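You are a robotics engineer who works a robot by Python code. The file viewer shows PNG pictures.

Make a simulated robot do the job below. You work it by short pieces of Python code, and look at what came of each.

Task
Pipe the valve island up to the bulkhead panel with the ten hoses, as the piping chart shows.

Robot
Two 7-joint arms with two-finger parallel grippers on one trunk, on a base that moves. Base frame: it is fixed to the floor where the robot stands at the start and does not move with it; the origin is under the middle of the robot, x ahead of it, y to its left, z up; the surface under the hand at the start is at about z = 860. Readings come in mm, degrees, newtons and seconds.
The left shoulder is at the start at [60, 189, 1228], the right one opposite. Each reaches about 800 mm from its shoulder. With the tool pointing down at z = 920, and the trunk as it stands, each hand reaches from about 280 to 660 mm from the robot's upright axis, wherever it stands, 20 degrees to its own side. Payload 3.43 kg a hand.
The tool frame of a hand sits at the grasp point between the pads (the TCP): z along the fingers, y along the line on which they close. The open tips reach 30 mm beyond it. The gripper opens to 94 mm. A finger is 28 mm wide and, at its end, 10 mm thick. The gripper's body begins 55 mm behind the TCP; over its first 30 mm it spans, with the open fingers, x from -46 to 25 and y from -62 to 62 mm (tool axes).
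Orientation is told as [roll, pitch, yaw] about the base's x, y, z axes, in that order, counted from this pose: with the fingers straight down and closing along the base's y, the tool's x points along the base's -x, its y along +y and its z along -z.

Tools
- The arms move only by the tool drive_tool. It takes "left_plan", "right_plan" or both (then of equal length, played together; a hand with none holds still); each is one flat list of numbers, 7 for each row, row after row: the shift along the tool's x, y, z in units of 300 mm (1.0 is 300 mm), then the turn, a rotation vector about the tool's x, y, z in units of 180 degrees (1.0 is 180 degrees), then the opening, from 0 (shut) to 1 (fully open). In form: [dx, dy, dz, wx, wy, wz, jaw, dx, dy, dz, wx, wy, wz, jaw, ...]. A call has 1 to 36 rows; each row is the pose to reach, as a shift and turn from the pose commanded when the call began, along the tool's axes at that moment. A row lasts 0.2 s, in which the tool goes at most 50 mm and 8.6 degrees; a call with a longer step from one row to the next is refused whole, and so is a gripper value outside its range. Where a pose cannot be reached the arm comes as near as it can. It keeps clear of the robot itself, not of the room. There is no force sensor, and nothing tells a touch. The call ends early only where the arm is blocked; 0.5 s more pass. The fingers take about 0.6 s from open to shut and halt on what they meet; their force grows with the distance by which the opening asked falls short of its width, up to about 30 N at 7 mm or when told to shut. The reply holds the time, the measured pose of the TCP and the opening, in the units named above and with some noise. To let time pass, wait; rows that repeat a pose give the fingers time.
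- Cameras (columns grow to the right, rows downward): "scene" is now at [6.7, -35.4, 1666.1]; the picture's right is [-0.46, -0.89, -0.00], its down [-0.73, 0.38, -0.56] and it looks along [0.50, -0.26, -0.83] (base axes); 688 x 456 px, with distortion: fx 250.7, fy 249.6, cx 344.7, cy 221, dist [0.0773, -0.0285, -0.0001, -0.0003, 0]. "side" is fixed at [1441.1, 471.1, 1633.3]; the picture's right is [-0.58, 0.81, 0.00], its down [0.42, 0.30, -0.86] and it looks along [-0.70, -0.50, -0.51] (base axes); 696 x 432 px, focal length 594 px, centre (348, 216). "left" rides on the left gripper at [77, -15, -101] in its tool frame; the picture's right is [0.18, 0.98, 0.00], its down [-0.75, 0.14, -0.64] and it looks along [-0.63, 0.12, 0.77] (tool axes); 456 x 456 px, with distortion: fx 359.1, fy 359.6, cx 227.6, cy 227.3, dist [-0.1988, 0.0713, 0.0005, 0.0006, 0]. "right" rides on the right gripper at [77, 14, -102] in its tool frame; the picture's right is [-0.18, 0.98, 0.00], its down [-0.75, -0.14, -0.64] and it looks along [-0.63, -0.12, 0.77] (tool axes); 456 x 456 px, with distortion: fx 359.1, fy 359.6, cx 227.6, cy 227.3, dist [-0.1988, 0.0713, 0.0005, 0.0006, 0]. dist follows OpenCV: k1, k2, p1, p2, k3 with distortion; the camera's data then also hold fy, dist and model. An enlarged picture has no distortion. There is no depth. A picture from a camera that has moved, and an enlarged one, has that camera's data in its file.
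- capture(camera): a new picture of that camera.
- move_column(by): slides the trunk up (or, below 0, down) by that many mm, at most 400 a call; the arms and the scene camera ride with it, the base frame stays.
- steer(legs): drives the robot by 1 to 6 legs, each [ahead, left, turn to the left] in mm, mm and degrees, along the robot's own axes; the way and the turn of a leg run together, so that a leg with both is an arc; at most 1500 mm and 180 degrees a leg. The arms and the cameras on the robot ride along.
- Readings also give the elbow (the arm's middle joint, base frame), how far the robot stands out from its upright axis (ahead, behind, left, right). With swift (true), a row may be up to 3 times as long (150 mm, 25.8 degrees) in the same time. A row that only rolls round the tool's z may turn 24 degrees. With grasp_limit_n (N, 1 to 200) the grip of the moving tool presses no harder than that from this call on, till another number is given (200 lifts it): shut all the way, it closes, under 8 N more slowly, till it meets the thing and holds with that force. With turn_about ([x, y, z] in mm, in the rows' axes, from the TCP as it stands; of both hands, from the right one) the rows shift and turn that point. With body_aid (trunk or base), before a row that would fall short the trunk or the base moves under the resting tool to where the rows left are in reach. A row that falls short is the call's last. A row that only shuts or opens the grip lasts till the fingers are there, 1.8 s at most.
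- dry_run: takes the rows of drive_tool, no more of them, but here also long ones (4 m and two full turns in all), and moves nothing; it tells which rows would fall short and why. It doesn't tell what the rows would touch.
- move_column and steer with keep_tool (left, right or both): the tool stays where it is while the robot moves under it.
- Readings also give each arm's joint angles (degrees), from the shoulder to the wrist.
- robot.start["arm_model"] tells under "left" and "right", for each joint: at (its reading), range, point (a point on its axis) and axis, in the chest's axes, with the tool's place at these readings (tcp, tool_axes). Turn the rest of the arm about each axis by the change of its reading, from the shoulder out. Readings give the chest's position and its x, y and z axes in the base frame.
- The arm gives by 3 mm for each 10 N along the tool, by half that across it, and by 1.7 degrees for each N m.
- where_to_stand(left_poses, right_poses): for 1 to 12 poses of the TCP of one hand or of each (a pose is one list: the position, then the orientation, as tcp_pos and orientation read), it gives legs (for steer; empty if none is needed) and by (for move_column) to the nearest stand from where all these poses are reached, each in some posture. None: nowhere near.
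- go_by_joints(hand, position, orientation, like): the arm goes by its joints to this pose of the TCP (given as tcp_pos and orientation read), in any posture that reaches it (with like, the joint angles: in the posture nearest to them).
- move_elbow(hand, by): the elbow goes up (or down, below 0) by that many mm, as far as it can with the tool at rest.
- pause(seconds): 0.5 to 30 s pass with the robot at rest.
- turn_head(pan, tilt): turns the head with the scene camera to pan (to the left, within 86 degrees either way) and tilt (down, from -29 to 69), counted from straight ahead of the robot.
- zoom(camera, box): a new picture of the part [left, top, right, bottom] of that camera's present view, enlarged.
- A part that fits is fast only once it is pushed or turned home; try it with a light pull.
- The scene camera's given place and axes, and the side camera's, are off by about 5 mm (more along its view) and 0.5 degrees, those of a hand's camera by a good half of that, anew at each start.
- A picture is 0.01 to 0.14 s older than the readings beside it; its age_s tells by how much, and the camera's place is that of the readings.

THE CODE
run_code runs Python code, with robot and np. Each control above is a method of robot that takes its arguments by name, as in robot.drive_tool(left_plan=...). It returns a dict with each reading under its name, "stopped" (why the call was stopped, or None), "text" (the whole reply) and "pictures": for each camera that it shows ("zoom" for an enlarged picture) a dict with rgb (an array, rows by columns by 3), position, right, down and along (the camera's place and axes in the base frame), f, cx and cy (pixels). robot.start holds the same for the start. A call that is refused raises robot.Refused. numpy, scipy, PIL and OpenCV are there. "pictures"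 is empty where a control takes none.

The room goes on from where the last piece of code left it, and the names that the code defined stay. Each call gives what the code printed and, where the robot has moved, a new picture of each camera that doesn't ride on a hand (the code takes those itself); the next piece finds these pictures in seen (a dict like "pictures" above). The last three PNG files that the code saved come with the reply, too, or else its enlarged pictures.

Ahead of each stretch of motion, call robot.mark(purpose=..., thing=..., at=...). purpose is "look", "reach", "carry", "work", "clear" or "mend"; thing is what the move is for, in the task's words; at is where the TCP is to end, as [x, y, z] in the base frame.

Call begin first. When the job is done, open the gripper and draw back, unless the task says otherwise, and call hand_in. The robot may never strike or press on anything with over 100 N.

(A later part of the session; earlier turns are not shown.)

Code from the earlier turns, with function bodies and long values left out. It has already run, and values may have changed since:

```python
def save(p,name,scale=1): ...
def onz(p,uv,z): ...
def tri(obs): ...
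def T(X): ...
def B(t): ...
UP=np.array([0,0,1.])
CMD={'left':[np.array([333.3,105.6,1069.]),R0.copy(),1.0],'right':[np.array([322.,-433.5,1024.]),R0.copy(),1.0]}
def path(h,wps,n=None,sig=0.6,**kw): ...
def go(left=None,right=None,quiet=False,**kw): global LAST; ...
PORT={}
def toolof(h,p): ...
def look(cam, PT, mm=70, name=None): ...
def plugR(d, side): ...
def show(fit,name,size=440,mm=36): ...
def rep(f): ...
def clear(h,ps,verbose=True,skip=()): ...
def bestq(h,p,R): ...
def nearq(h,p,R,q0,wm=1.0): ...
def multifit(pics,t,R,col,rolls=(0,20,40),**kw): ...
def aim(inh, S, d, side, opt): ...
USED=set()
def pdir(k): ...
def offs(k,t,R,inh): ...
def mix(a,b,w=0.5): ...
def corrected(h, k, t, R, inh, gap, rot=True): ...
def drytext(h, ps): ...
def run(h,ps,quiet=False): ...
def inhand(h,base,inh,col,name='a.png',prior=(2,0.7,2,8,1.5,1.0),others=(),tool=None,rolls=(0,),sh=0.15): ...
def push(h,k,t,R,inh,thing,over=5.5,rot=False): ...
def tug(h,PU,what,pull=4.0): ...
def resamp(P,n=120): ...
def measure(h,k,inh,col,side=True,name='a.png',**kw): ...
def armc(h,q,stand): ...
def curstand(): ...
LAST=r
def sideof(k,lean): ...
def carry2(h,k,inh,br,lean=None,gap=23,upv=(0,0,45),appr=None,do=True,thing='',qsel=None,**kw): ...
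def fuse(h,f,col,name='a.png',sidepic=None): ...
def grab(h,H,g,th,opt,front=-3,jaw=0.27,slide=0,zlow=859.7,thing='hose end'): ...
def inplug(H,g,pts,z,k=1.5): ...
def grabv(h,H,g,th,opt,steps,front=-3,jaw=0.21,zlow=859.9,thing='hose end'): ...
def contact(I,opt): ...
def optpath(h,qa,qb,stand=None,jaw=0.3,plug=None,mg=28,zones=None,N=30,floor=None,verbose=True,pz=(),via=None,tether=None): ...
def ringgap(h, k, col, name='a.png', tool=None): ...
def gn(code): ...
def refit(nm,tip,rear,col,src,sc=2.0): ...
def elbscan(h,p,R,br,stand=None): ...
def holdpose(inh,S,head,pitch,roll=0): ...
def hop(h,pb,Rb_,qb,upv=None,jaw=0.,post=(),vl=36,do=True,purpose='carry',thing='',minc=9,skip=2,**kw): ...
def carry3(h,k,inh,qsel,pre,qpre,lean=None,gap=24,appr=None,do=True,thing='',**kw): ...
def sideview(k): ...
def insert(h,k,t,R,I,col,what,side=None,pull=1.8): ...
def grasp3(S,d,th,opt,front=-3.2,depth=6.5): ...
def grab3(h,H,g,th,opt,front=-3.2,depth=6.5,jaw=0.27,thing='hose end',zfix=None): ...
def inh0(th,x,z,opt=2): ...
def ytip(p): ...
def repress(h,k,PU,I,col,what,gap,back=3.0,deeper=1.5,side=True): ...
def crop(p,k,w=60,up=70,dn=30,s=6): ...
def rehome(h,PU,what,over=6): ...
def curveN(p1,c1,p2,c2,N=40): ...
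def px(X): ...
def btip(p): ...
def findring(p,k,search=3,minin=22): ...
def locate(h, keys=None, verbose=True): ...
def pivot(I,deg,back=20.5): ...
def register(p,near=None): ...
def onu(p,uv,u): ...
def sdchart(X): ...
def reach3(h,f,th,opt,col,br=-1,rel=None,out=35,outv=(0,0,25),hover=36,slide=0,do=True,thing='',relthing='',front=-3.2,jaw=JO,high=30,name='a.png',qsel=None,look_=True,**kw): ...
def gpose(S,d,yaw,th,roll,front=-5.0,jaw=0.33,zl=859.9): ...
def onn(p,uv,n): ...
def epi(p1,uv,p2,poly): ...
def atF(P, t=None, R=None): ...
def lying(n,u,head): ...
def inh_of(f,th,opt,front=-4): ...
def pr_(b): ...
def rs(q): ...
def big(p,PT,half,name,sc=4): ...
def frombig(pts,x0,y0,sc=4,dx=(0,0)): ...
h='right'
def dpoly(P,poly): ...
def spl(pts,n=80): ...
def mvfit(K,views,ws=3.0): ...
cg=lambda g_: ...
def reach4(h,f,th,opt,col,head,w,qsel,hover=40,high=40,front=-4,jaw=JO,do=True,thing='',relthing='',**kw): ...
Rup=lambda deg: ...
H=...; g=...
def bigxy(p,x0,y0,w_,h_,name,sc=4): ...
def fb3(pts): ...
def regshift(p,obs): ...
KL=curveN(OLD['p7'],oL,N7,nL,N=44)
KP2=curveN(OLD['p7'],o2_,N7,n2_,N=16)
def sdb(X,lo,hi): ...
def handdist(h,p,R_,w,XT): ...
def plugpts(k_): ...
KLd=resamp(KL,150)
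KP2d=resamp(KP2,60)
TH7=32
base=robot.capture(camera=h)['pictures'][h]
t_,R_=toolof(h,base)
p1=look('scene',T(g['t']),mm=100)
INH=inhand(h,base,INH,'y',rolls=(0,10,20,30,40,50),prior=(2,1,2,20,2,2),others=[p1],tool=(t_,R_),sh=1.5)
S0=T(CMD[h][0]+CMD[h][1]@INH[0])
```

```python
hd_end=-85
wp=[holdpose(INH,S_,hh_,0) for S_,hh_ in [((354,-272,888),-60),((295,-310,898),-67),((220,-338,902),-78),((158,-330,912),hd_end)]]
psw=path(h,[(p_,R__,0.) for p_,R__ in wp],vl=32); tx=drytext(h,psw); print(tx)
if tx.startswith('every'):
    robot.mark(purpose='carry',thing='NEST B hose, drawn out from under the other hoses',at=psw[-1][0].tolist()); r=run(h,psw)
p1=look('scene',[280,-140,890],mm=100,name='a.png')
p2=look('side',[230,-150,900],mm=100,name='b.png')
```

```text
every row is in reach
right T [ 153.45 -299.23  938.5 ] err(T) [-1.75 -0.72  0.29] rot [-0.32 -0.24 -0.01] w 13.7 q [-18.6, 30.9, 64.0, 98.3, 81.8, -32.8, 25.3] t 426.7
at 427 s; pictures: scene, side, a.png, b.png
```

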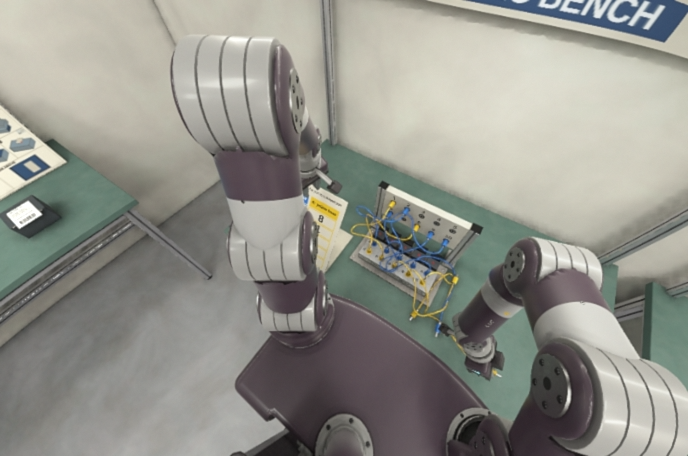

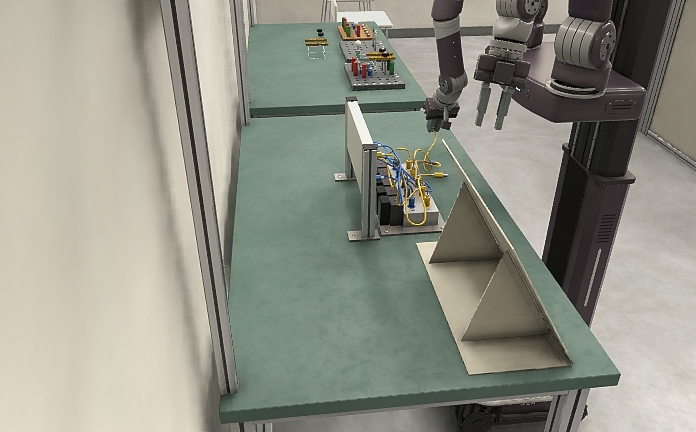

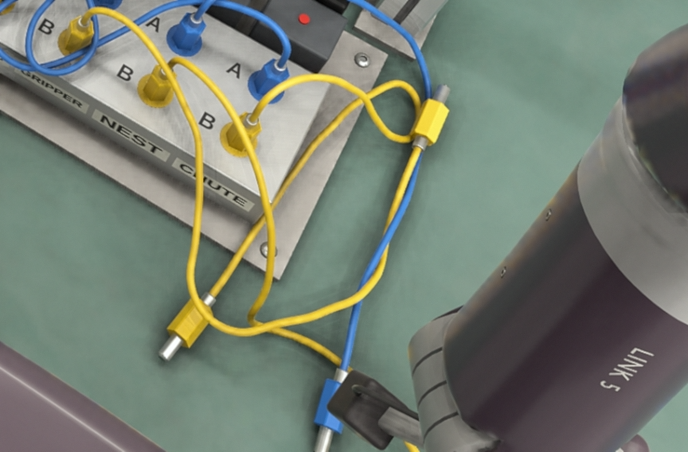

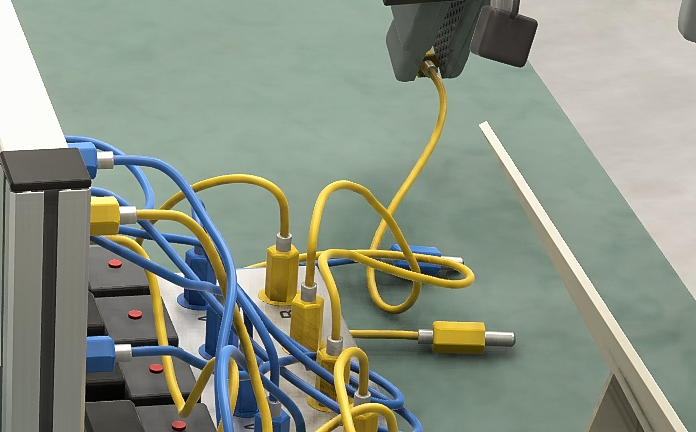

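```python
wp=[holdpose(INH,S_,hh_,pp_) for S_,hh_,pp_ in [((122,-348,935),-92,0),((112,-350,990),-95,5),((125,-320,1040),-90,5)]]
psw=path(h,[(p_,R__,0.) for p_,R__ in wp],vl=30); tx=drytext(h,psw); print(tx,[pr_(bestq(h,p_,R__)) for p_,R__ in wp],[round(float(np.linalg.norm(T(p_+R__@(INH[0]-31*INH[1][:,0]))-[284.5,-13.6,936]))) for p_,R__ in wp])
if tx.startswith('every'):
    robot.mark(purpose='carry',thing='NEST B hose, drawn out from under the other hoses',at=psw[-1][0].tolist()); r=run(h,psw)
p1=look('scene',[280,-140,890],mm=100,name='a.png')
p2=look('side',[210,-150,930],mm=300,name='b.png')
```

```text
every row is in reach [' 22/ 37', ' 20/ 33', '  9/ 25'] [344, 353, 334]
right T [ 125.72 -286.64 1065.4 ] err(T) [ 0.77 -0.42  2.04] rot [ 0.36  0.07 -0.18] w 13.7 q [-27.4, 16.1, 42.5, 128.0, 108.3, -35.3, 10.8] t 429.1
at 429 s; pictures: scene, side, a.png, b.png
```

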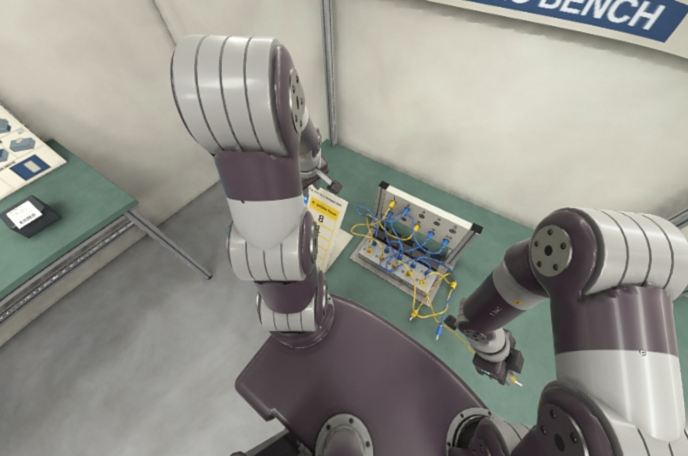

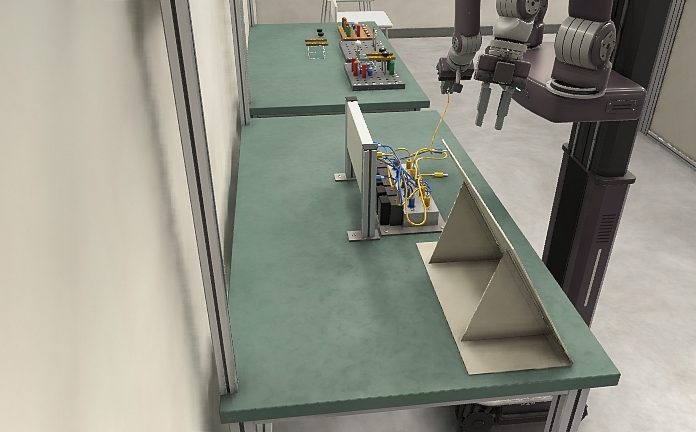

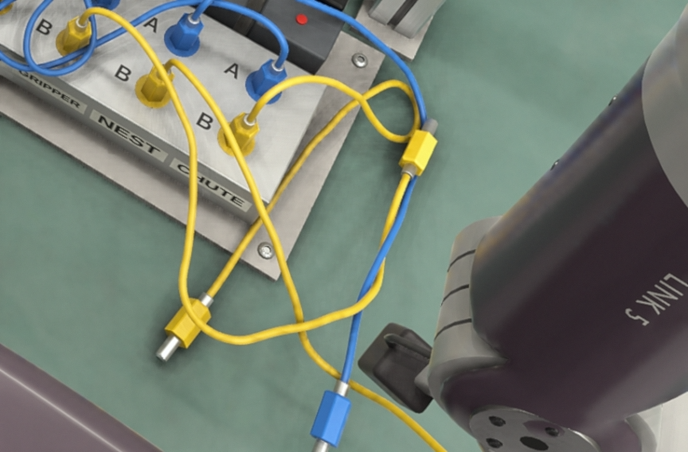

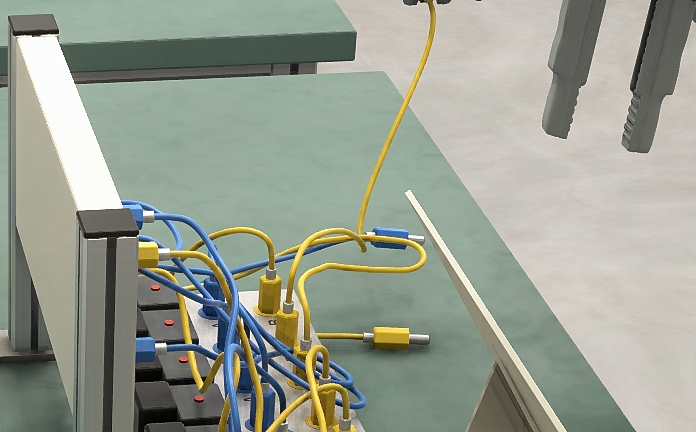

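```python
h4=np.array([[394-s_,-13.6,1049-0.008*s_**2] for s_ in range(0,45,4)])
for th in (28,32,38,44):
    I_,gp,gR=inh_of(g,th,2,front=-3.8); a=pdir(7)
    for lean in (-41,-35,-28,-22):
        tp,tR=aim(I_,B(PORT[7]),a,sideof(7,lean),0); row=[]
        for nm,XT,r_ in (('h2',KP2d,2),('p2',plugpts(2),7.3),('p8',plugpts(8),7.3),('p4',plugpts(4),7.3),('h4',h4,2)):
            ds=[min(x.min() for x in handdist(h,tp-a*gg,tR,13.6,XT))-r_ for gg in (0,24)]; row.append('%s %s'%(nm,'/'.join('%.0f'%x for x in ds)))
        print(th,lean,'  '.join(row))
p1=look('scene',[330,-150,890],mm=100); bigxy(p1,200,80,320,320,'a.png',3)
```

```text
28 -41 h2 14/14  p2 9/20  p8 9/15  p4 10/21  h4 -12/-9
28 -35 h2 9/10  p2 5/19  p8 12/17  p4 13/28  h4 -11/-6
28 -28 h2 3/5  p2 -1/18  p8 16/19  p4 10/31  h4 0/4
28 -22 h2 -3/0  p2 -2/19  p8 18/21  p4 11/31  h4 10/12
32 -41 h2 14/15  p2 9/21  p8 9/16  p4 11/25  h4 -12/-2
32 -35 h2 9/10  p2 5/20  p8 12/17  p4 19/31  h4 -9/-4
32 -28 h2 3/5  p2 1/20  p8 16/19  p4 15/36  h4 1/5
32 -22 h2 -3/1  p2 1/21  p8 18/22  p4 15/36  h4 11/13
38 -41 h2 14/15  p2 10/22  p8 9/16  p4 16/33  h4 -12/7
38 -35 h2 9/11  p2 7/21  p8 12/18  p4 24/38  h4 -6/3
38 -28 h2 3/6  p2 4/22  p8 16/20  p4 23/45  h4 3/7
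38 -22 h2 -3/3  p2 4/23  p8 18/23  p4 22/44  h4 11/15
44 -41 h2 14/15  p2 11/22  p8 9/17  p4 22/41  h4 -1/16
44 -35 h2 9/12  p2 8/22  p8 12/19  p4 28/45  h4 -4/12
44 -28 h2 3/7  p2 7/23  p8 16/21  p4 31/52  h4 5/10
44 -22 h2 -2/4  p2 8/25  p8 18/24  p4 29/52  h4 13/17
at 429 s; pictures: a.png
```

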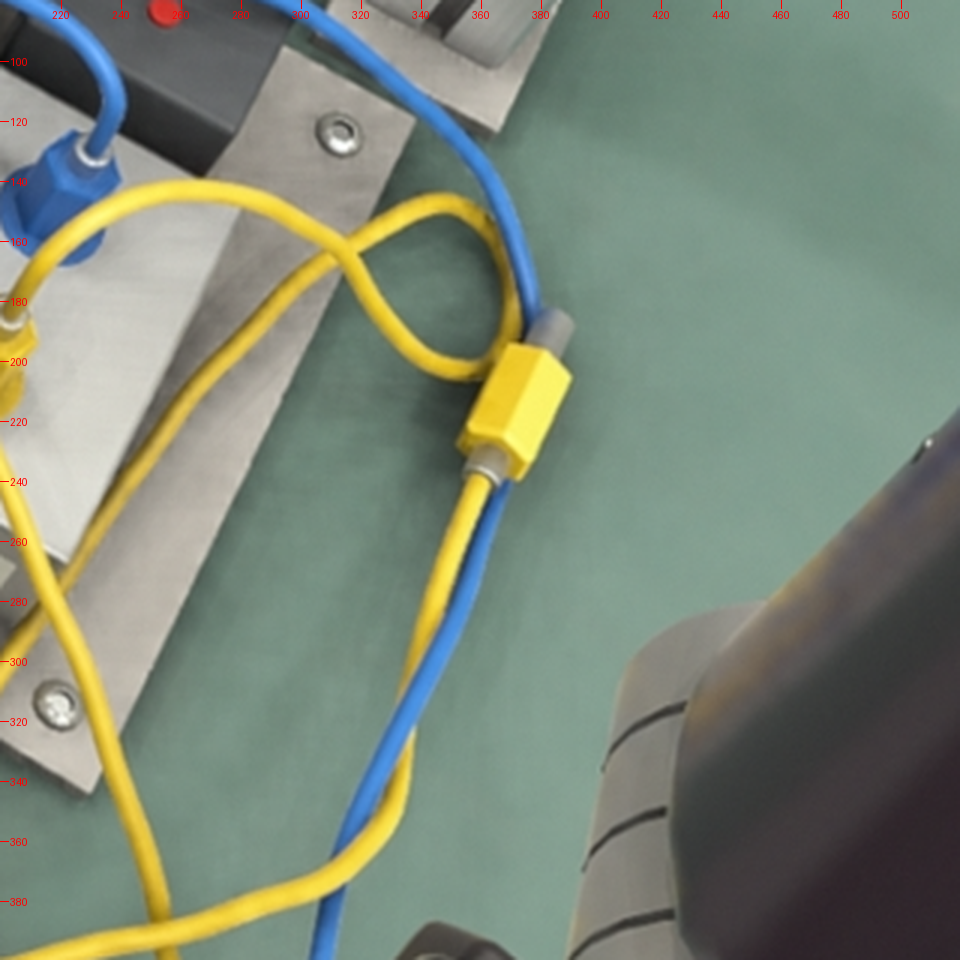

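```python
k=7; a=pdir(7); LEAN7=-34
res=carry2(h,7,INH,-1,lean=LEAN7,gap=23,upv=(8,12,8),appr=[(-30,-48,75),(-8,-20,30)],do=False,qsel=[-31,40,41,80,-25,-29,70],via=[(0.5,(235,-110,1110),(0.1,0.0,0.06))],tether=((284,-14,936),330))
ps,ok,Q=res; print(ok); print(np.round(Q[::4]))
for p_,R__,j_ in ps[-10:]:
    print(T(p_+R__@INH[0]).round(),[round(float(min(x.min() for x in handdist(h,p_,R__,13.6,XT))-r_)) for XT,r_ in ((KLd,2),(KP2d,2),(plugpts(2),7.3),(plugpts(8),7.3))])
```

```text
to [(5, [-37, 24, 89, 29, 157, 9, -109]), (51, [-37, 41, 44, 76, -8, -26, 55])]
  cost 166 {} limits 18.0
 qa [-29.  18.  38. 128. 113. -36.   6.] qb [-33.  23.  42.  97. -13. -28.  57.] 21 {} 
  every row is in reach
[[129.0, -280.0, 1066.0], [172.0, -232.0, 1073.0], [219.0, -165.0, 1082.0], [268.0, -90.0, 1085.0], [317.0, -13.0, 1084.0], [351.0, 41.0, 1064.0], [368.0, 69.0, 1021.0]]
True
[[-29.  18.  38. 128. 113. -36.   6.]
 [-33.  15.  38. 129. 100. -33.  11.]
 [-35.  13.  37. 129.  86. -31.  17.]
 [-37.  12.  38. 127.  70. -29.  23.]
 [-37.  12.  38. 124.  53. -29.  30.]
 [-36.  14.  40. 118.  35. -28.  37.]
 [-35.  17.  41. 110.  16. -28.  44.]
 [-34.  21.  42. 102.  -3. -28.  53.]]
[ 333.  -36. 1059.] [71, 122, 128, 118]
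[ 349.   -5. 1060.] [56, 91, 96, 100]
[ 364.   25. 1062.] [55, 63, 68, 81]
[ 374.   44. 1057.] [51, 43, 47, 66]
[ 383.   56. 1043.] [36, 25, 28, 49]
[ 390.   66. 1027.] [21, 14, 15, 32]
[ 396.   75. 1012.] [10, 9, 14, 22]
[ 399.   83. 1000.] [9, 9, 15, 19]
[402.  89. 991.] [5, 10, 19, 17]
[402.  91. 989.] [4, 10, 19, 17]
at 429 s; pictures: scene, side
```

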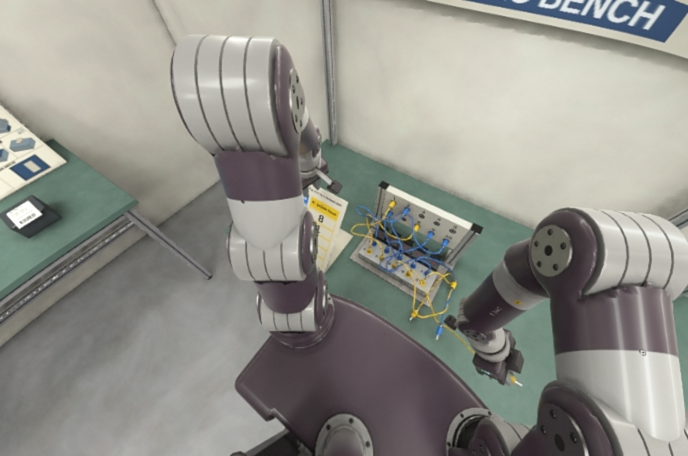

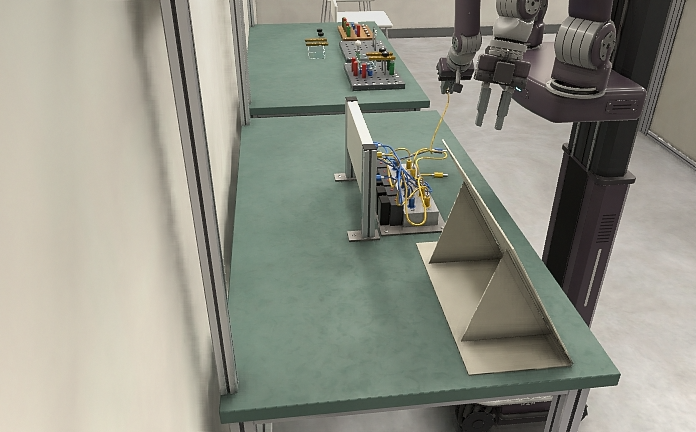

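```python
n1=len(ps)-6
robot.mark(purpose='carry',thing='NEST B hose to bulkhead port 7',at=ps[-1][0].tolist()); r=run(h,ps[:n1]); rest7=ps[n1:]
t,R,I=measure(h,7,INH,'y',side=True,prior=(2,1,2,12,3,1.5)); contact(I,2)
p2=look('side',[280,-60,950],mm=300,name='b.png')
p1=look('scene',[280,-100,890],mm=100,name='c.png')
```

```text
right T [ 341.5    33.22 1079.3 ] err(T) [-1.12  3.58  0.7 ] rot [-0.31  0.03 -0.09] w 13.7 q [-34.4, 6.1, 75.4, 69.1, -16.0, -16.7, 62.2] t 432.7
ports [(7, 1.0), (3, 0.7)] rings [(1, 87, 0.04), (6, 49, 0.05), (2, 90, 0.04), (8, 47, 0.04), (9, 87, 0.04), (5, 39, 0.05), (10, 90, 0.04)] corr T [ 0.33 -0.54 -0.1 ] [ 0.12 -0.   -0.03]
registered side 6 [0.17 0.02] [0.15 0.04]
in hand [-13.08  -0.11  40.26] theta 32.9 yaw -0.5 tip [-24.84  -0.23  47.85] sd [0.18 0.14 0.08 1.61 0.24 0.36] [69, 133] rms 0.74 [[0.1, 0.2]]
tip - port (T) [-36.32 -43.83  67.56] gap of shoulder 50.43 tilt [-0.02 -1.53 -0.53]
axis above low corner 5.9, low corner at -28.1, contact to -18.9, front corner -5.0
at 433 s; pictures: scene, side, a.png, b.png, c.png
```

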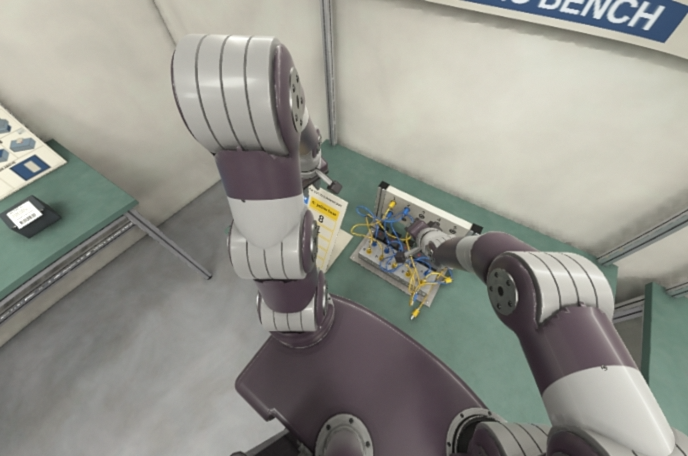

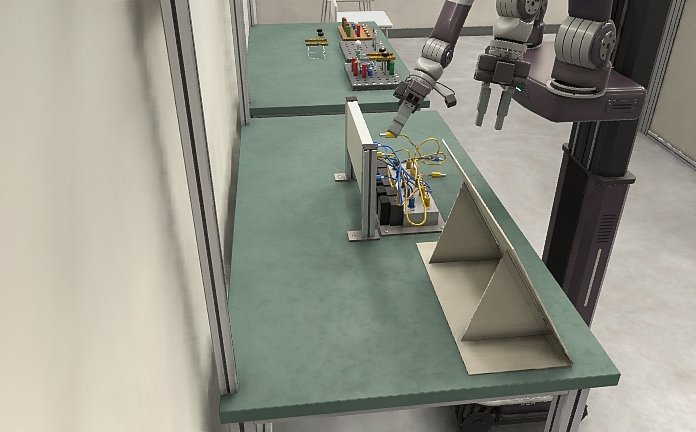

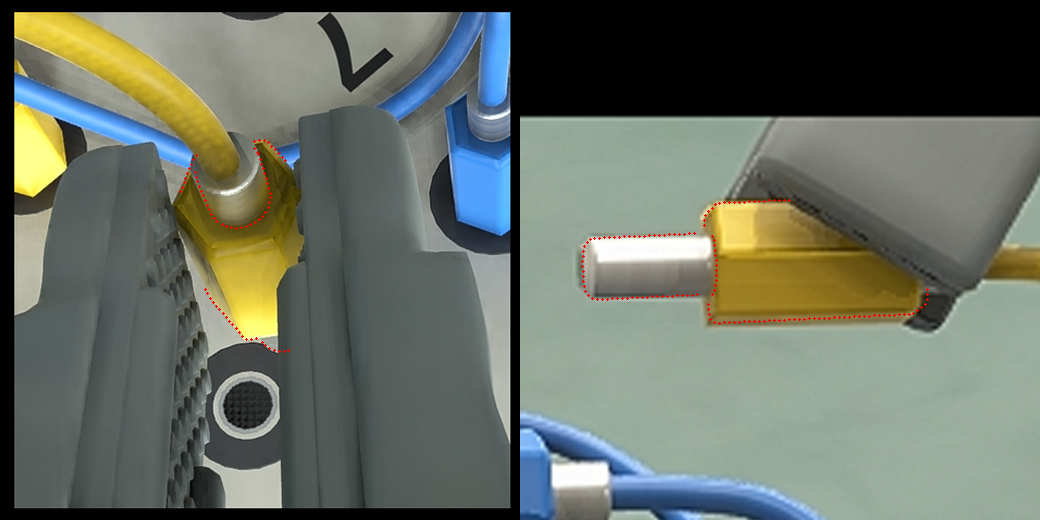

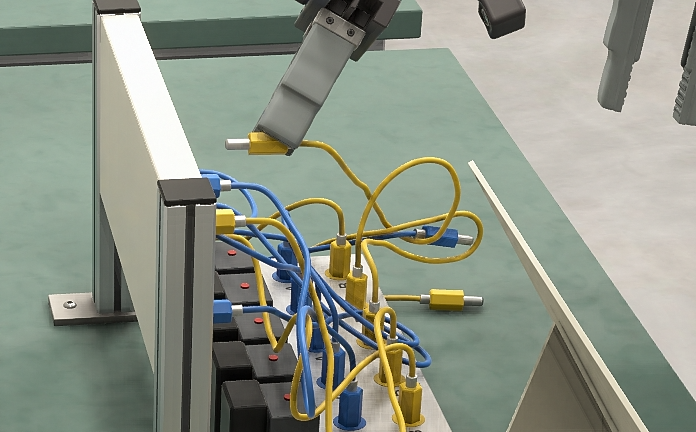

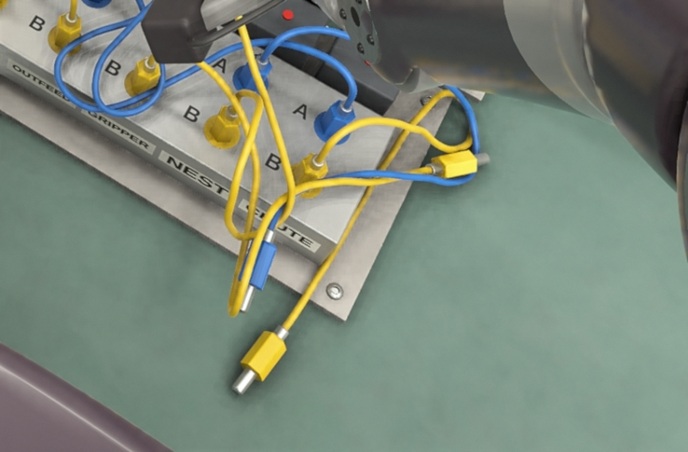

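```python
cp,cR=corrected(h,7,t,R,I,20)
q_,m_=nearq(h,cp+a*20,cR,LAST['right_joint angles'],wm=0.1); print(np.round(q_),armc(h,q_,curstand()),armc(h,LAST['right_joint angles'],curstand()))
w=[(cp+B([-9,-21,32]),cR,0.,0.7),(cp+B([-2.5,-5,8]),cR,0.,0.6),(cp,cR,0.,0.5)]
ps=path(h,w,vl=28,sig=0.5); tx=drytext(h,ps+[(cp+a*26,cR,0.)]); print(len(ps),tx,clear(h,ps,False))
if tx.startswith('every'):
    robot.mark(purpose='carry',thing='NEST B hose to bulkhead port 7',at=cp.tolist()); r=run(h,ps)
    t,R,I2=measure(h,7,I,'y',side=True,prior=(0.5,0.7,0.5,8,2,1.5)); offs(7,t,R,I); print(armc(h,LAST['right_joint angles'],curstand()))
    p2=look('side',[280,-60,950],mm=300,name='b.png')
    base=robot.capture(camera=h)['pictures'][h]; save(base,'c.png')
```

```text
[-34.  34.  65.  52. -20. -17.  64.] 101 182
7 every row is in reach {('panel', 'tip'): (23.4, 6)}
right T [ 372.62   74.04 1012.1 ] err(T) [-0.59  1.83  1.5 ] rot [0.06 0.01 0.15] w 13.7 q [-36.3, 29.1, 70.2, 52.0, -13.9, -17.9, 60.2] t 434.5
ports [] rings [(1, 90, 0.04), (6, 65, 0.03), (2, 27, 0.09), (7, 32, 0.04), (9, 35, 0.05)] corr T [ 0.23 -1.04 -0.79] [0.05 0.01 0.01]
registered side 6 [0.17 0.01] [0.13 0.04]
in hand [-13.33  -0.21  40.21] theta 31.7 yaw 0.1 tip [-25.23  -0.18  47.58] sd [0.26 0.19 0.09 1.63 0.22 0.51] [63, 60] rms 0.71 [[0.0, 0.0]]
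tip - port (T) [-5.82 -2.2   0.04] gap of shoulder 19.92 tilt [-0.02  0.03  1.31]
tip - port (T) [-6.01 -1.98 -0.35] gap of shoulder 20.11 tilt [-0.    0.18  0.06]
122
at 435 s; pictures: scene, side, a.png, b.png, c.png
```

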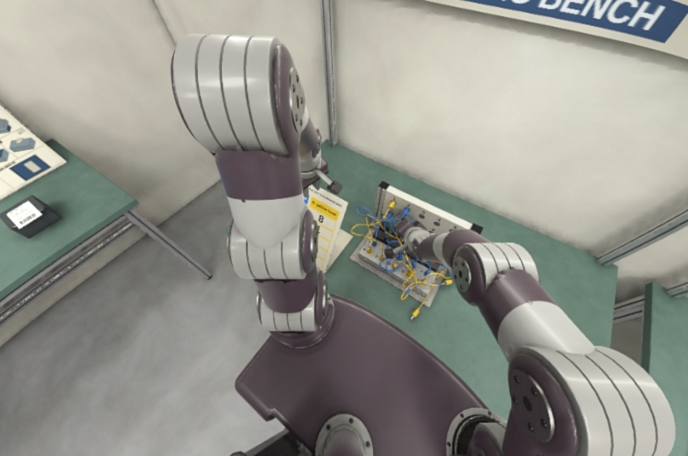

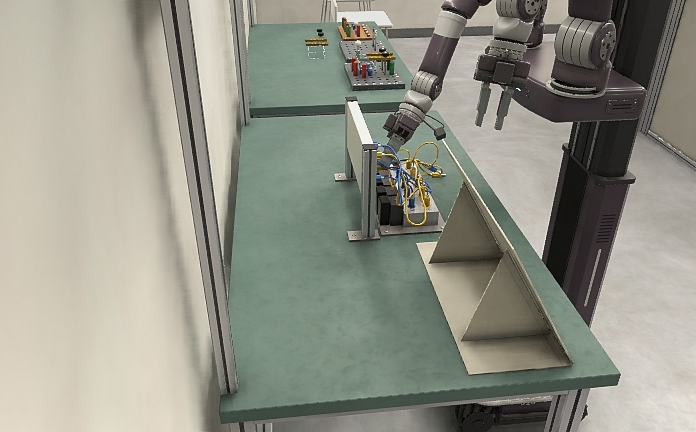

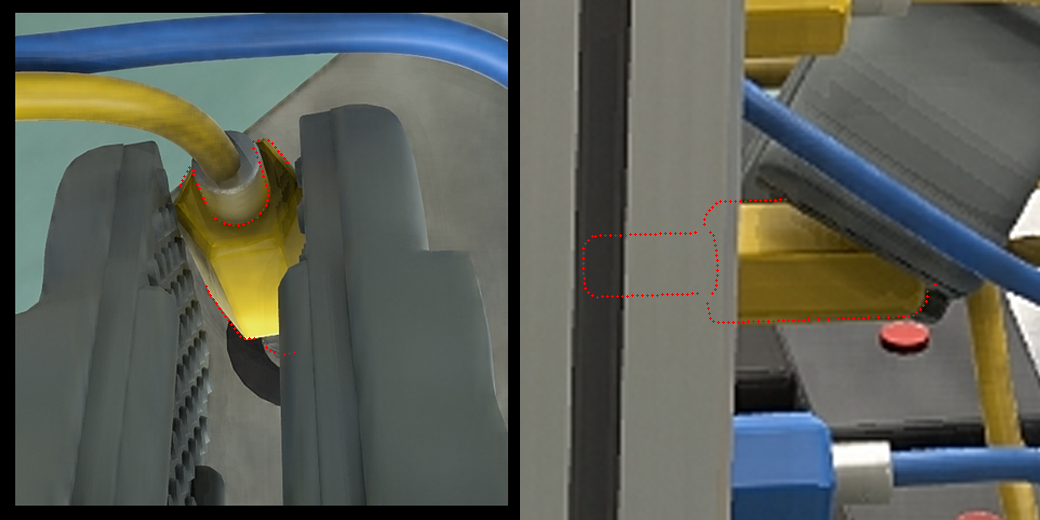

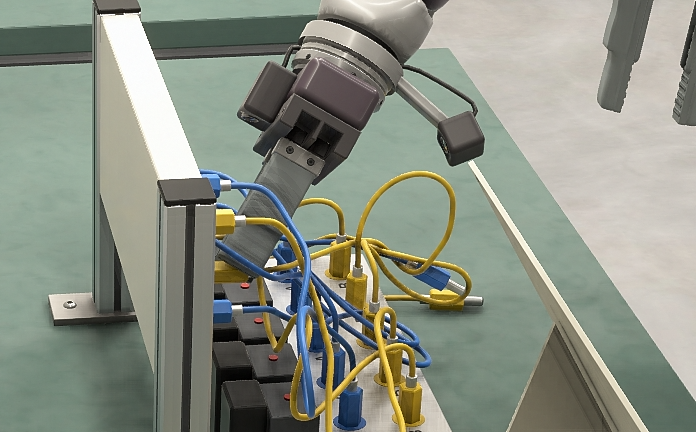

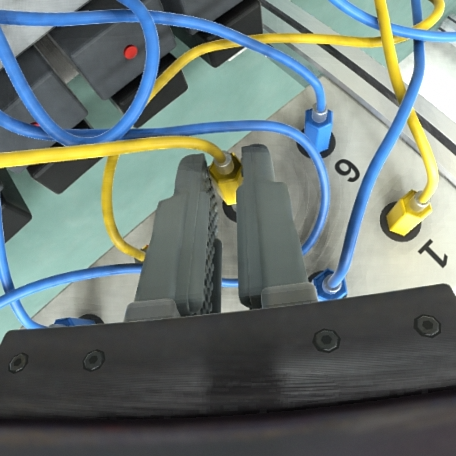

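```python
I=mix(I,I2)
cp,cR=corrected(h,7,t,R,I,16.3)
robot.mark(purpose='carry',thing='NEST B hose to bulkhead port 7',at=cp.tolist()); go(right=path(h,[(cp,cR,0.)],vl=10,sig=0.35))
t,R,I2=measure(h,7,I,'y',side=True,prior=(0.3,0.5,0.3,8,1.5,1.0)); offs(7,t,R,I)
```

```text
right T [ 376.77   74.83 1011.2 ] err(T) [-0.39  0.44 -0.12] rot [0.07 0.16 0.24] w 13.7 q [-35.9, 30.3, 68.2, 52.2, -17.0, -16.8, 63.3] t 435.3
ports [] rings [(1, 89, 0.04), (6, 64, 0.05), (2, 22, 0.14), (7, 37, 0.04), (9, 34, 0.07)] corr T [ 0.15 -0.7  -0.26] [ 0.03 -0.    0.03]
registered side 6 [0.18 0.03] [0.1  0.03]
in hand [-13.45  -0.18  40.15] theta 31.4 yaw 0.1 tip [-25.41  -0.16  47.43] sd [0.23 0.17 0.08 1.57 0.21 0.44] [66, 41] rms 0.67 [[0.0, 0.0]]
tip - port (T) [-1.43 -0.84  0.05] gap of shoulder 15.53 tilt [-0.01 -0.15  0.75]
tip - port (T) [-1.59 -0.63 -0.33] gap of shoulder 15.69 tilt [-0.    0.16 -0.19]
at 435 s; pictures: scene, side, a.png
```

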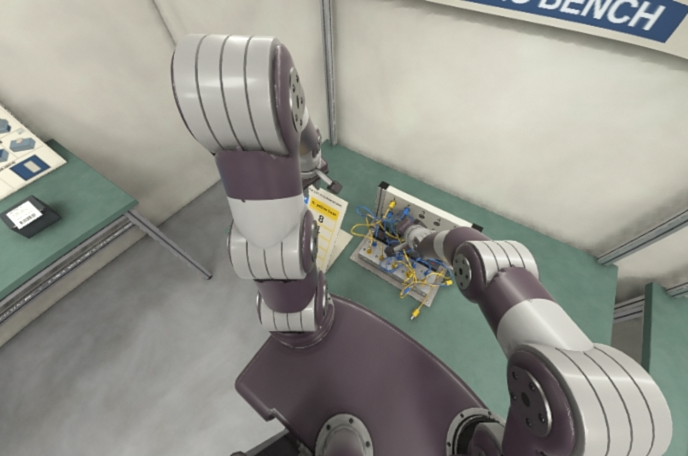

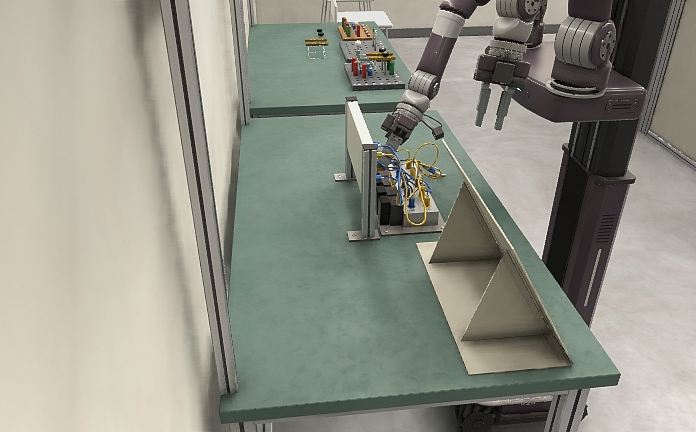

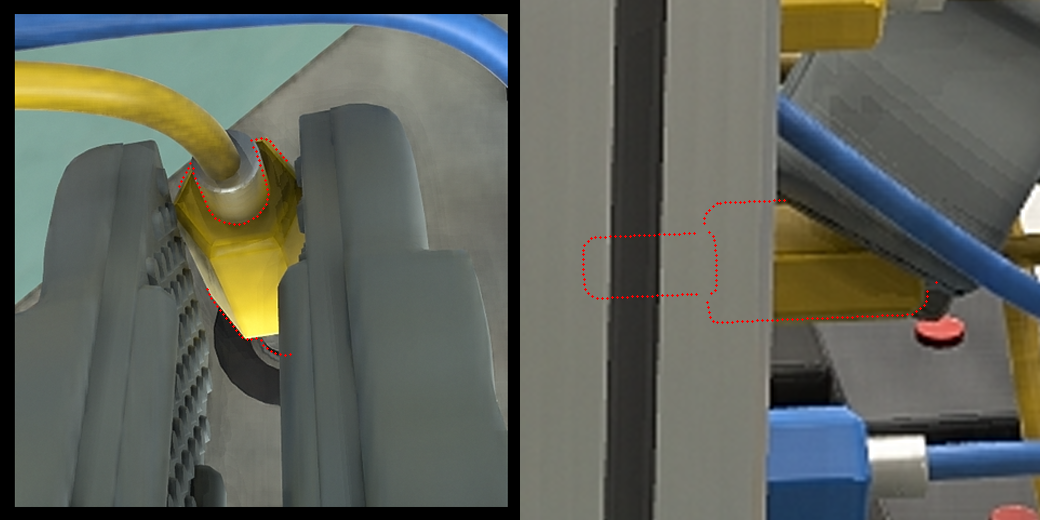

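```python
I=I2
PU=push(h,7,t,R,I,'push NEST B hose into port 7',over=6)
if PU is not None:
    USED.add(7); t,R,base=locate(h)
    Dr=register(look('side',PORT[7]+[0,0,10]),PORT[7])
    I3=inhand(h,base,I,'y',prior=(0.8,0.5,0.8,8,1.5,1.0),name='a.png'); a=pdir(7)
    gap=-(t+R@I3[0]-B(PORT[7]))@a; gap0=-(t+R@I[0]-B(PORT[7]))@a; print('GAP',gap,gap0)
    PU.update(t=t,R=R,I=I,gap=gap,gap0=gap0)
    if gap0<=0.4 and gap<=0.8:
        PU=tug(h,PU,'NEST B hose in port 7',1.6)
    p2=look('side',[280,-60,950],mm=300,name='b.png')
    p1=look('scene',[280,-80,910],mm=100,name='c.png')
```

```text
halfway lag 1.8
home lag 6.0 w 13.7
ports [] rings [(1, 88, 0.04), (6, 72, 0.08), (2, 19, 1.08), (7, 27, 1.0), (8, 25, 0.1), (9, 34, 0.08)] corr T [0.41 0.66 0.09] [ 0.06  0.08 -0.03]
registered side 7 [0.13 0.02] [0.35 0.22]
in hand [-13.61  -0.26  40.01] theta 30.7 yaw 0.1 tip [-25.66  -0.24  47.15] sd [0.66 0.34 0.11 1.93 0.26 0.61] [57] rms 0.69 []
GAP -0.3379115702467808 -0.27178663683688126
pull: moved out 0.18 lag 1.2
at 439 s; pictures: scene, side, a.png, b.png, c.png
```

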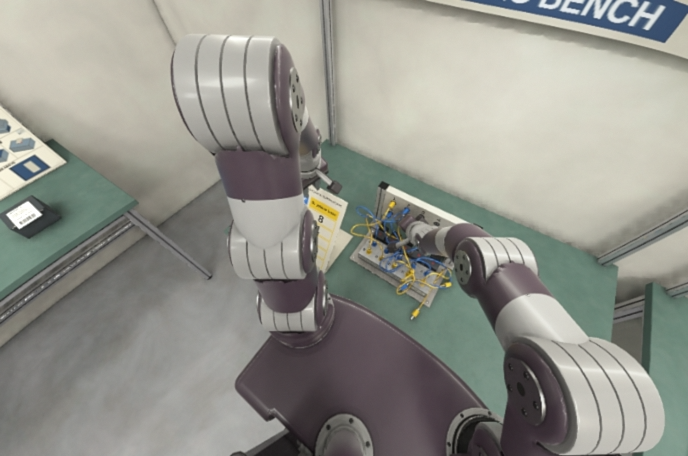

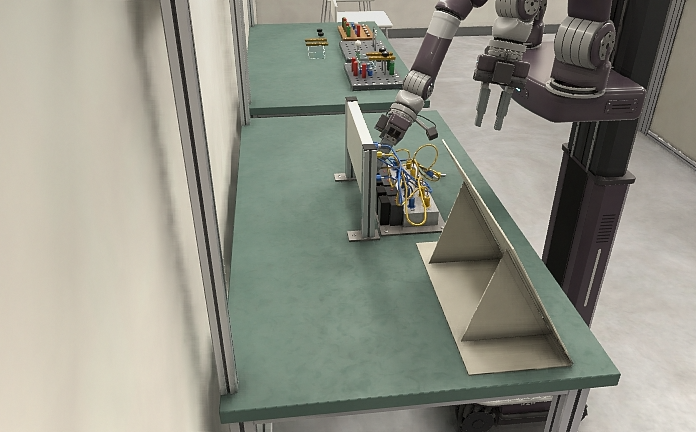

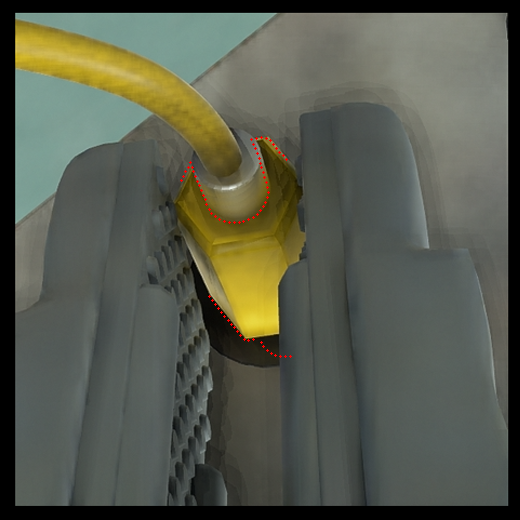

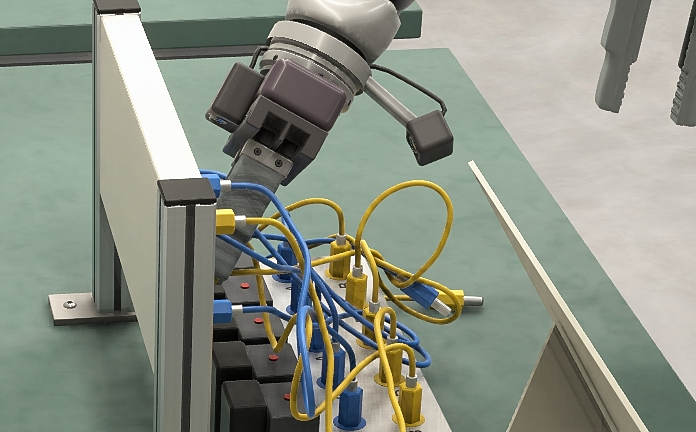

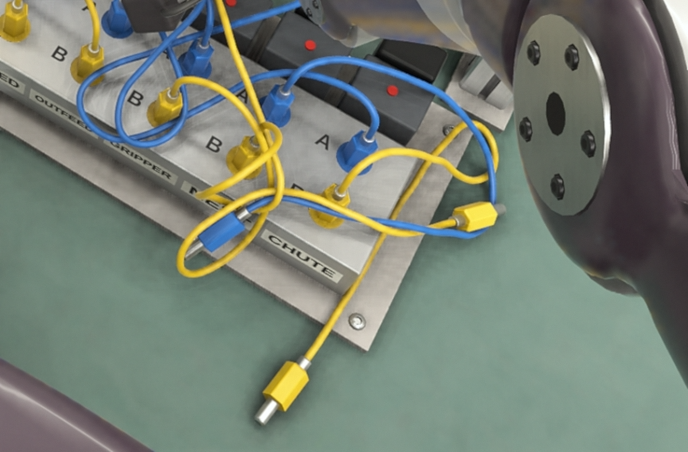

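```python
V1=look('scene',[290,-80,910],mm=100); bigxy(V1,160,90,380,240,'a.png',3)
V2=look('side',[260,-40,940],mm=100); bigxy(V2,230,90,300,250,'b.png',4)
```

```text
at 439 s; pictures: a.png, b.png
```

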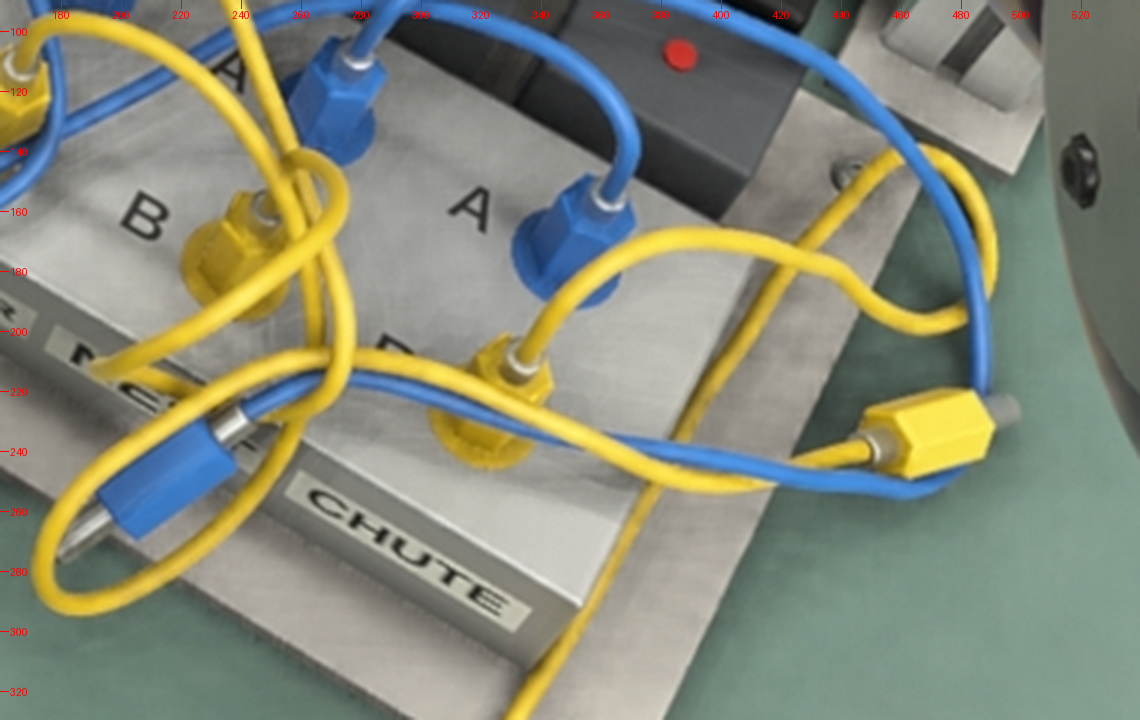

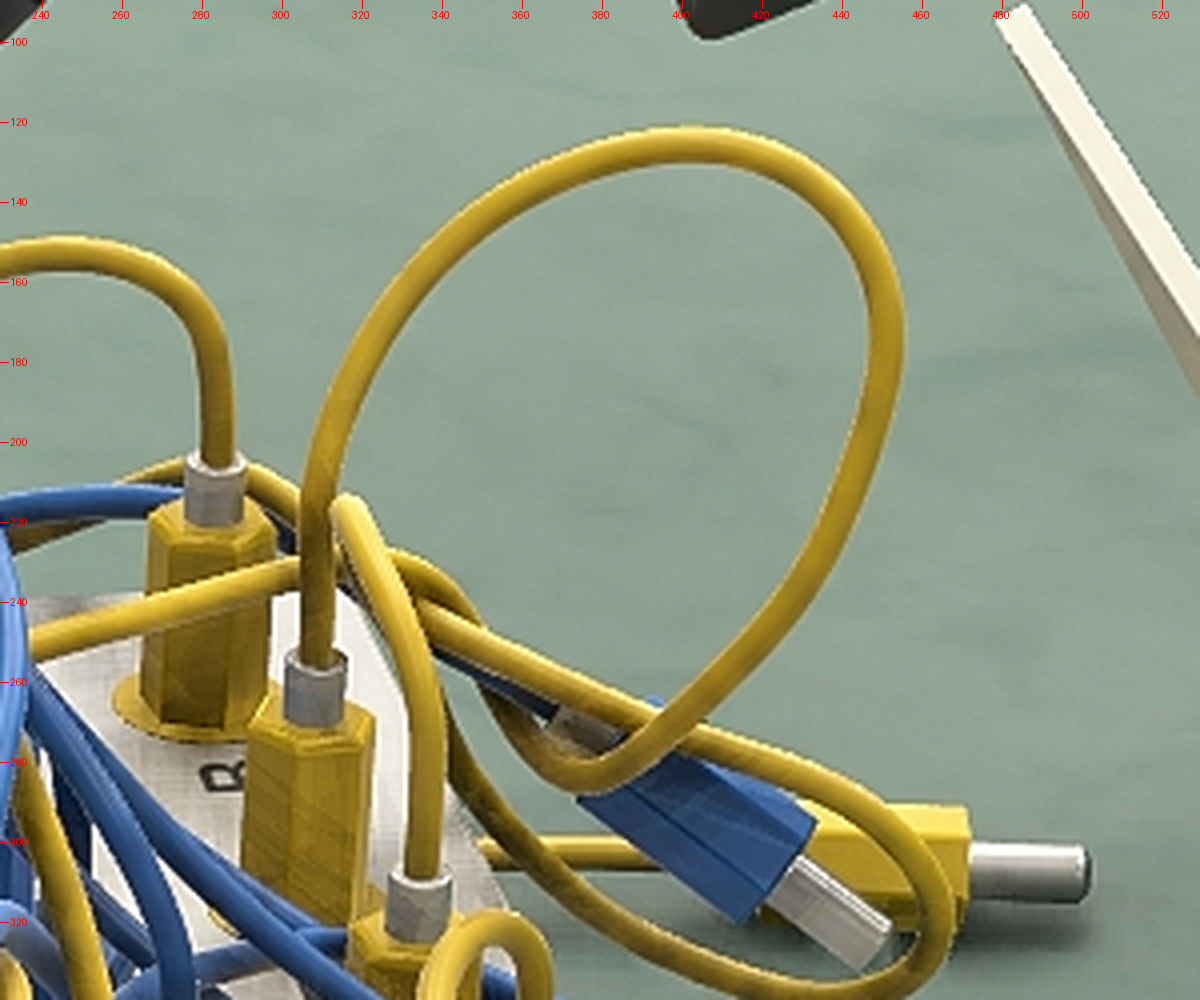

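```python
fbv=lambda pts: frombig(pts,160,90,3)
best_=None
for zt,zr in ((864,875),(864,884),(864,893),(880,895),(895,905)):
    a_=onz(V1,fbv([(1015,408)])[0],zt); b_=onz(V1,fbv([(868,450)])[0],zr); d_=(a_-b_)/np.linalg.norm(a_-b_)
    f_=multifit([V1],(a_+b_)/2+d_*8.75,plugR(d_,np.cross(UP,d_)),'y',prior=(8,8,8,30,15,15),rngs=(4,3,2,1.2,.7,.5)); print(zt,zr,round(np.linalg.norm(a_-b_),1),end=' '); rep(f_)
    if best_ is None or f_['rms']<best_['rms']: best_=f_
fY1=best_; show(fY1,'a.png',500,48)
fbs=lambda pts: frombig(pts,230,90,4)
tipA,r1=tri([(V1,fbv([(65,548)])[0]),(V2,fbs([(875,948)])[0])]); reaA,r2=tri([(V1,fbv([(243,412)])[0]),(V2,fbs([(560,712)])[0])]); print(T(tipA),T(reaA),r1,r2,np.linalg.norm(tipA-reaA))
```

```text
864 875 39.2 shoulder T [ 353.08 -145.98  870.56] head -35.1 pitch -25.6 roll 9.8 sd [5.04 0.61 5.38 7.42 0.98 0.86] sh [[0.0, 0.0]] [100] rms 0.75
864 884 46.7 shoulder T [ 351.1  -145.44  874.28] head -34.9 pitch -25.9 roll 9.6 sd [5.84 0.45 4.49 7.25 1.02 0.56] sh [[0.0, 0.0]] [99] rms 0.71
864 893 55.0 shoulder T [ 349.02 -144.83  878.15] head -34.8 pitch -26.1 roll 9.6 sd [6.29 0.34 3.77 7.51 0.99 0.69] sh [[0.0, 0.0]] [98] rms 0.69
880 895 41.8 shoulder T [ 344.17 -143.47  887.14] head -34.6 pitch -26.6 roll 9.4 sd [5.36 2.12 4.38 6.02 0.98 0.63] sh [[0.0, 0.0]] [100] rms 0.67
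895 905 37.4 shoulder T [ 337.95 -141.76  898.76] head -34.4 pitch -27.2 roll 7.5 sd [4.82 1.28 5.16 5.65 0.94 0.87] sh [[0.0, -0.0]] [98] rms 0.62
[219.61 -10.65 897.93] [252.85 -26.74 921.12] [0.9 0.9] [0.1 0.1] 43.60429457047012
at 439 s; pictures: a.png
```

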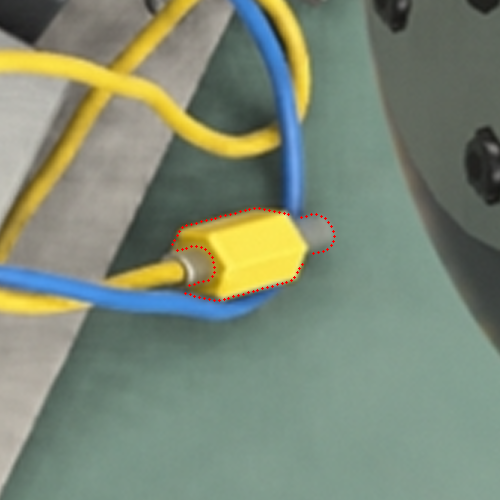

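```python
Sg=B([349,-145,878]); dg=fY1['R'][:,0]
for th in (8,16,26,34):
    gp,gR=grasp3(Sg,dg,th,2,-3.5,5.5); I_=(gR.T@(Sg-gp),gR.T@plugR(dg,np.cross(UP,dg))); a=pdir(4)
    print(th,T(gp).round(),bestq(h,gp,gR),bestq(h,gp+UP*50,gR),{k_:v[0] for k_,v in clear(h,[(gp,gR,0.3)],False).items()})
    for lean in (0,-15,15):
        tp,tR=aim(I_,B(PORT[4]),a,sideof(4,lean),0); print('     ',lean,bestq(h,tp,tR),{k_:v[0] for k_,v in clear(h,[(tp,tR,0.25)],False).items()})
```

```text
8 [ 343. -141.  911.] [(13, [-10, 68, 17, 69, 20, 42, 27]), (4, [-10, 76, 0, 80, -159, -40, -154])] [(11, [-10, 61, 16, 76, 19, 44, 28]), (3, [-10, 71, -5, 88, -160, -42, -153])] {('table', 'tip'): 18.1, ('island', 'tip'): 16.4, ('island', 'body'): 18.2, ('coils', 'tip'): 21.8, ('coils', 'body'): 19.2, ('panel', 'body'): 0.9, ('panel', 'wrist'): 5.2}
      0 [(15, [-30, 45, 20, 68, -6, 39, 33]), (-9, [-30, 52, 6, 78, 174, -37, -146])] {('panel', 'tip'): 2.6, ('panel', 'body'): 6.5}
      -15 [(26, [-23, 43, 20, 78, 23, 29, 5]), (1, [-23, 29, 51, 52, -162, -36, -170])] {('panel', 'tip'): 2.6, ('panel', 'body'): 6.5}
      15 [(1, [-35, 57, 7, 65, -21, 54, 47]), (5, [-35, 57, 7, 65, 159, -54, -133])] {('panel', 'tip'): 2.6, ('panel', 'body'): 6.5}
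16 [ 341. -140.  913.] [(24, [-12, 63, 20, 75, 16, 31, 32]), (0, [-12, 70, 5, 85, -163, -29, -149])] [(22, [-12, 57, 15, 84, 15, 33, 33]), (-1, [-12, 57, 15, 84, -165, -33, -147])] {('table', 'tip'): 21.4, ('island', 'tip'): 16.7, ('island', 'body'): 16.5, ('coils', 'tip'): 22.0, ('coils', 'body'): 17.3, ('panel', 'body'): 13.0, ('panel', 'wrist'): 12.2}
      0 [(27, [-32, 42, 20, 78, -18, 27, 46]), (3, [-32, 49, 4, 88, 161, -25, -133])] {('panel', 'tip'): 2.6, ('panel', 'body'): 10.6}
      -15 [(38, [-25, 35, 29, 80, 24, 16, 5]), (1, [-25, 25, 51, 62, -162, -22, -169])] {('panel', 'tip'): 2.6, ('panel', 'body'): 10.6}
      15 [(10, [-37, 52, 10, 74, -32, 44, 57]), (15, [-37, 52, 10, 74, 148, -44, -123])] {('panel', 'tip'): 2.6, ('panel', 'body'): 10.6}
26 [ 338. -138.  916.] [(36, [-16, 56, 27, 79, 3, 19, 47]), (-12, [-16, 62, 15, 87, -177, -17, -133])] [(32, [-16, 46, 30, 81, 2, 23, 48]), (-13, [-16, 60, 3, 99, -177, -19, -133])] {('island', 'tip'): 17.6, ('island', 'body'): 14.6, ('coils', 'tip'): 22.4, ('coils', 'body'): 15.2}
      0 [(35, [-34, 36, 26, 83, -50, 18, 80]), (34, [-34, 36, 26, 83, 130, -18, -100])] {('panel', 'tip'): 2.6, ('panel', 'body'): 15.5}
      -15 [(44, [-28, 26, 42, 80, 15, 2, 16]), (33, [-28, 35, 24, 93, -19, -2, 49])] {('panel', 'tip'): 2.6, ('panel', 'body'): 15.5}
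      15 [(18, [-40, 44, 20, 77, -50, 36, 76]), (32, [-40, 40, 30, 70, 132, -38, -106])] {('panel', 'tip'): 2.6, ('panel', 'body'): 15.5}
34 [ 336. -136.  916.] [(41, [-20, 51, 36, 77, -25, 13, 77]), (18, [-20, 61, 15, 92, 145, -10, -92])] [(38, [-20, 45, 29, 88, -22, 15, 74]), (9, [-20, 60, 0, 106, 151, -11, -98])] {('island', 'tip'): 17.2, ('island', 'body'): 12.8, ('coils', 'tip'): 22.2, ('coils', 'body'): 14.2}
      0 [(36, [-36, 32, 34, 84, -87, 19, 117]), (46, [-36, 28, 42, 78, 99, -19, -69])] {('panel', 'tip'): 2.6, ('panel', 'body'): 19.2}
      -15 [(24, [-30, 12, 71, 62, -96, 5, 128]), (44, [-30, 27, 40, 87, 25, -12, 8])] {('panel', 'tip'): 2.6, ('panel', 'body'): 19.2}
      15 [(21, [-42, 44, 20, 85, -71, 34, 98]), (47, [-42, 35, 38, 71, 115, -35, -89])] {('panel', 'tip'): 2.6, ('panel', 'body'): 19.2}
at 439 s; pictures: none, as the robot has not moved
```

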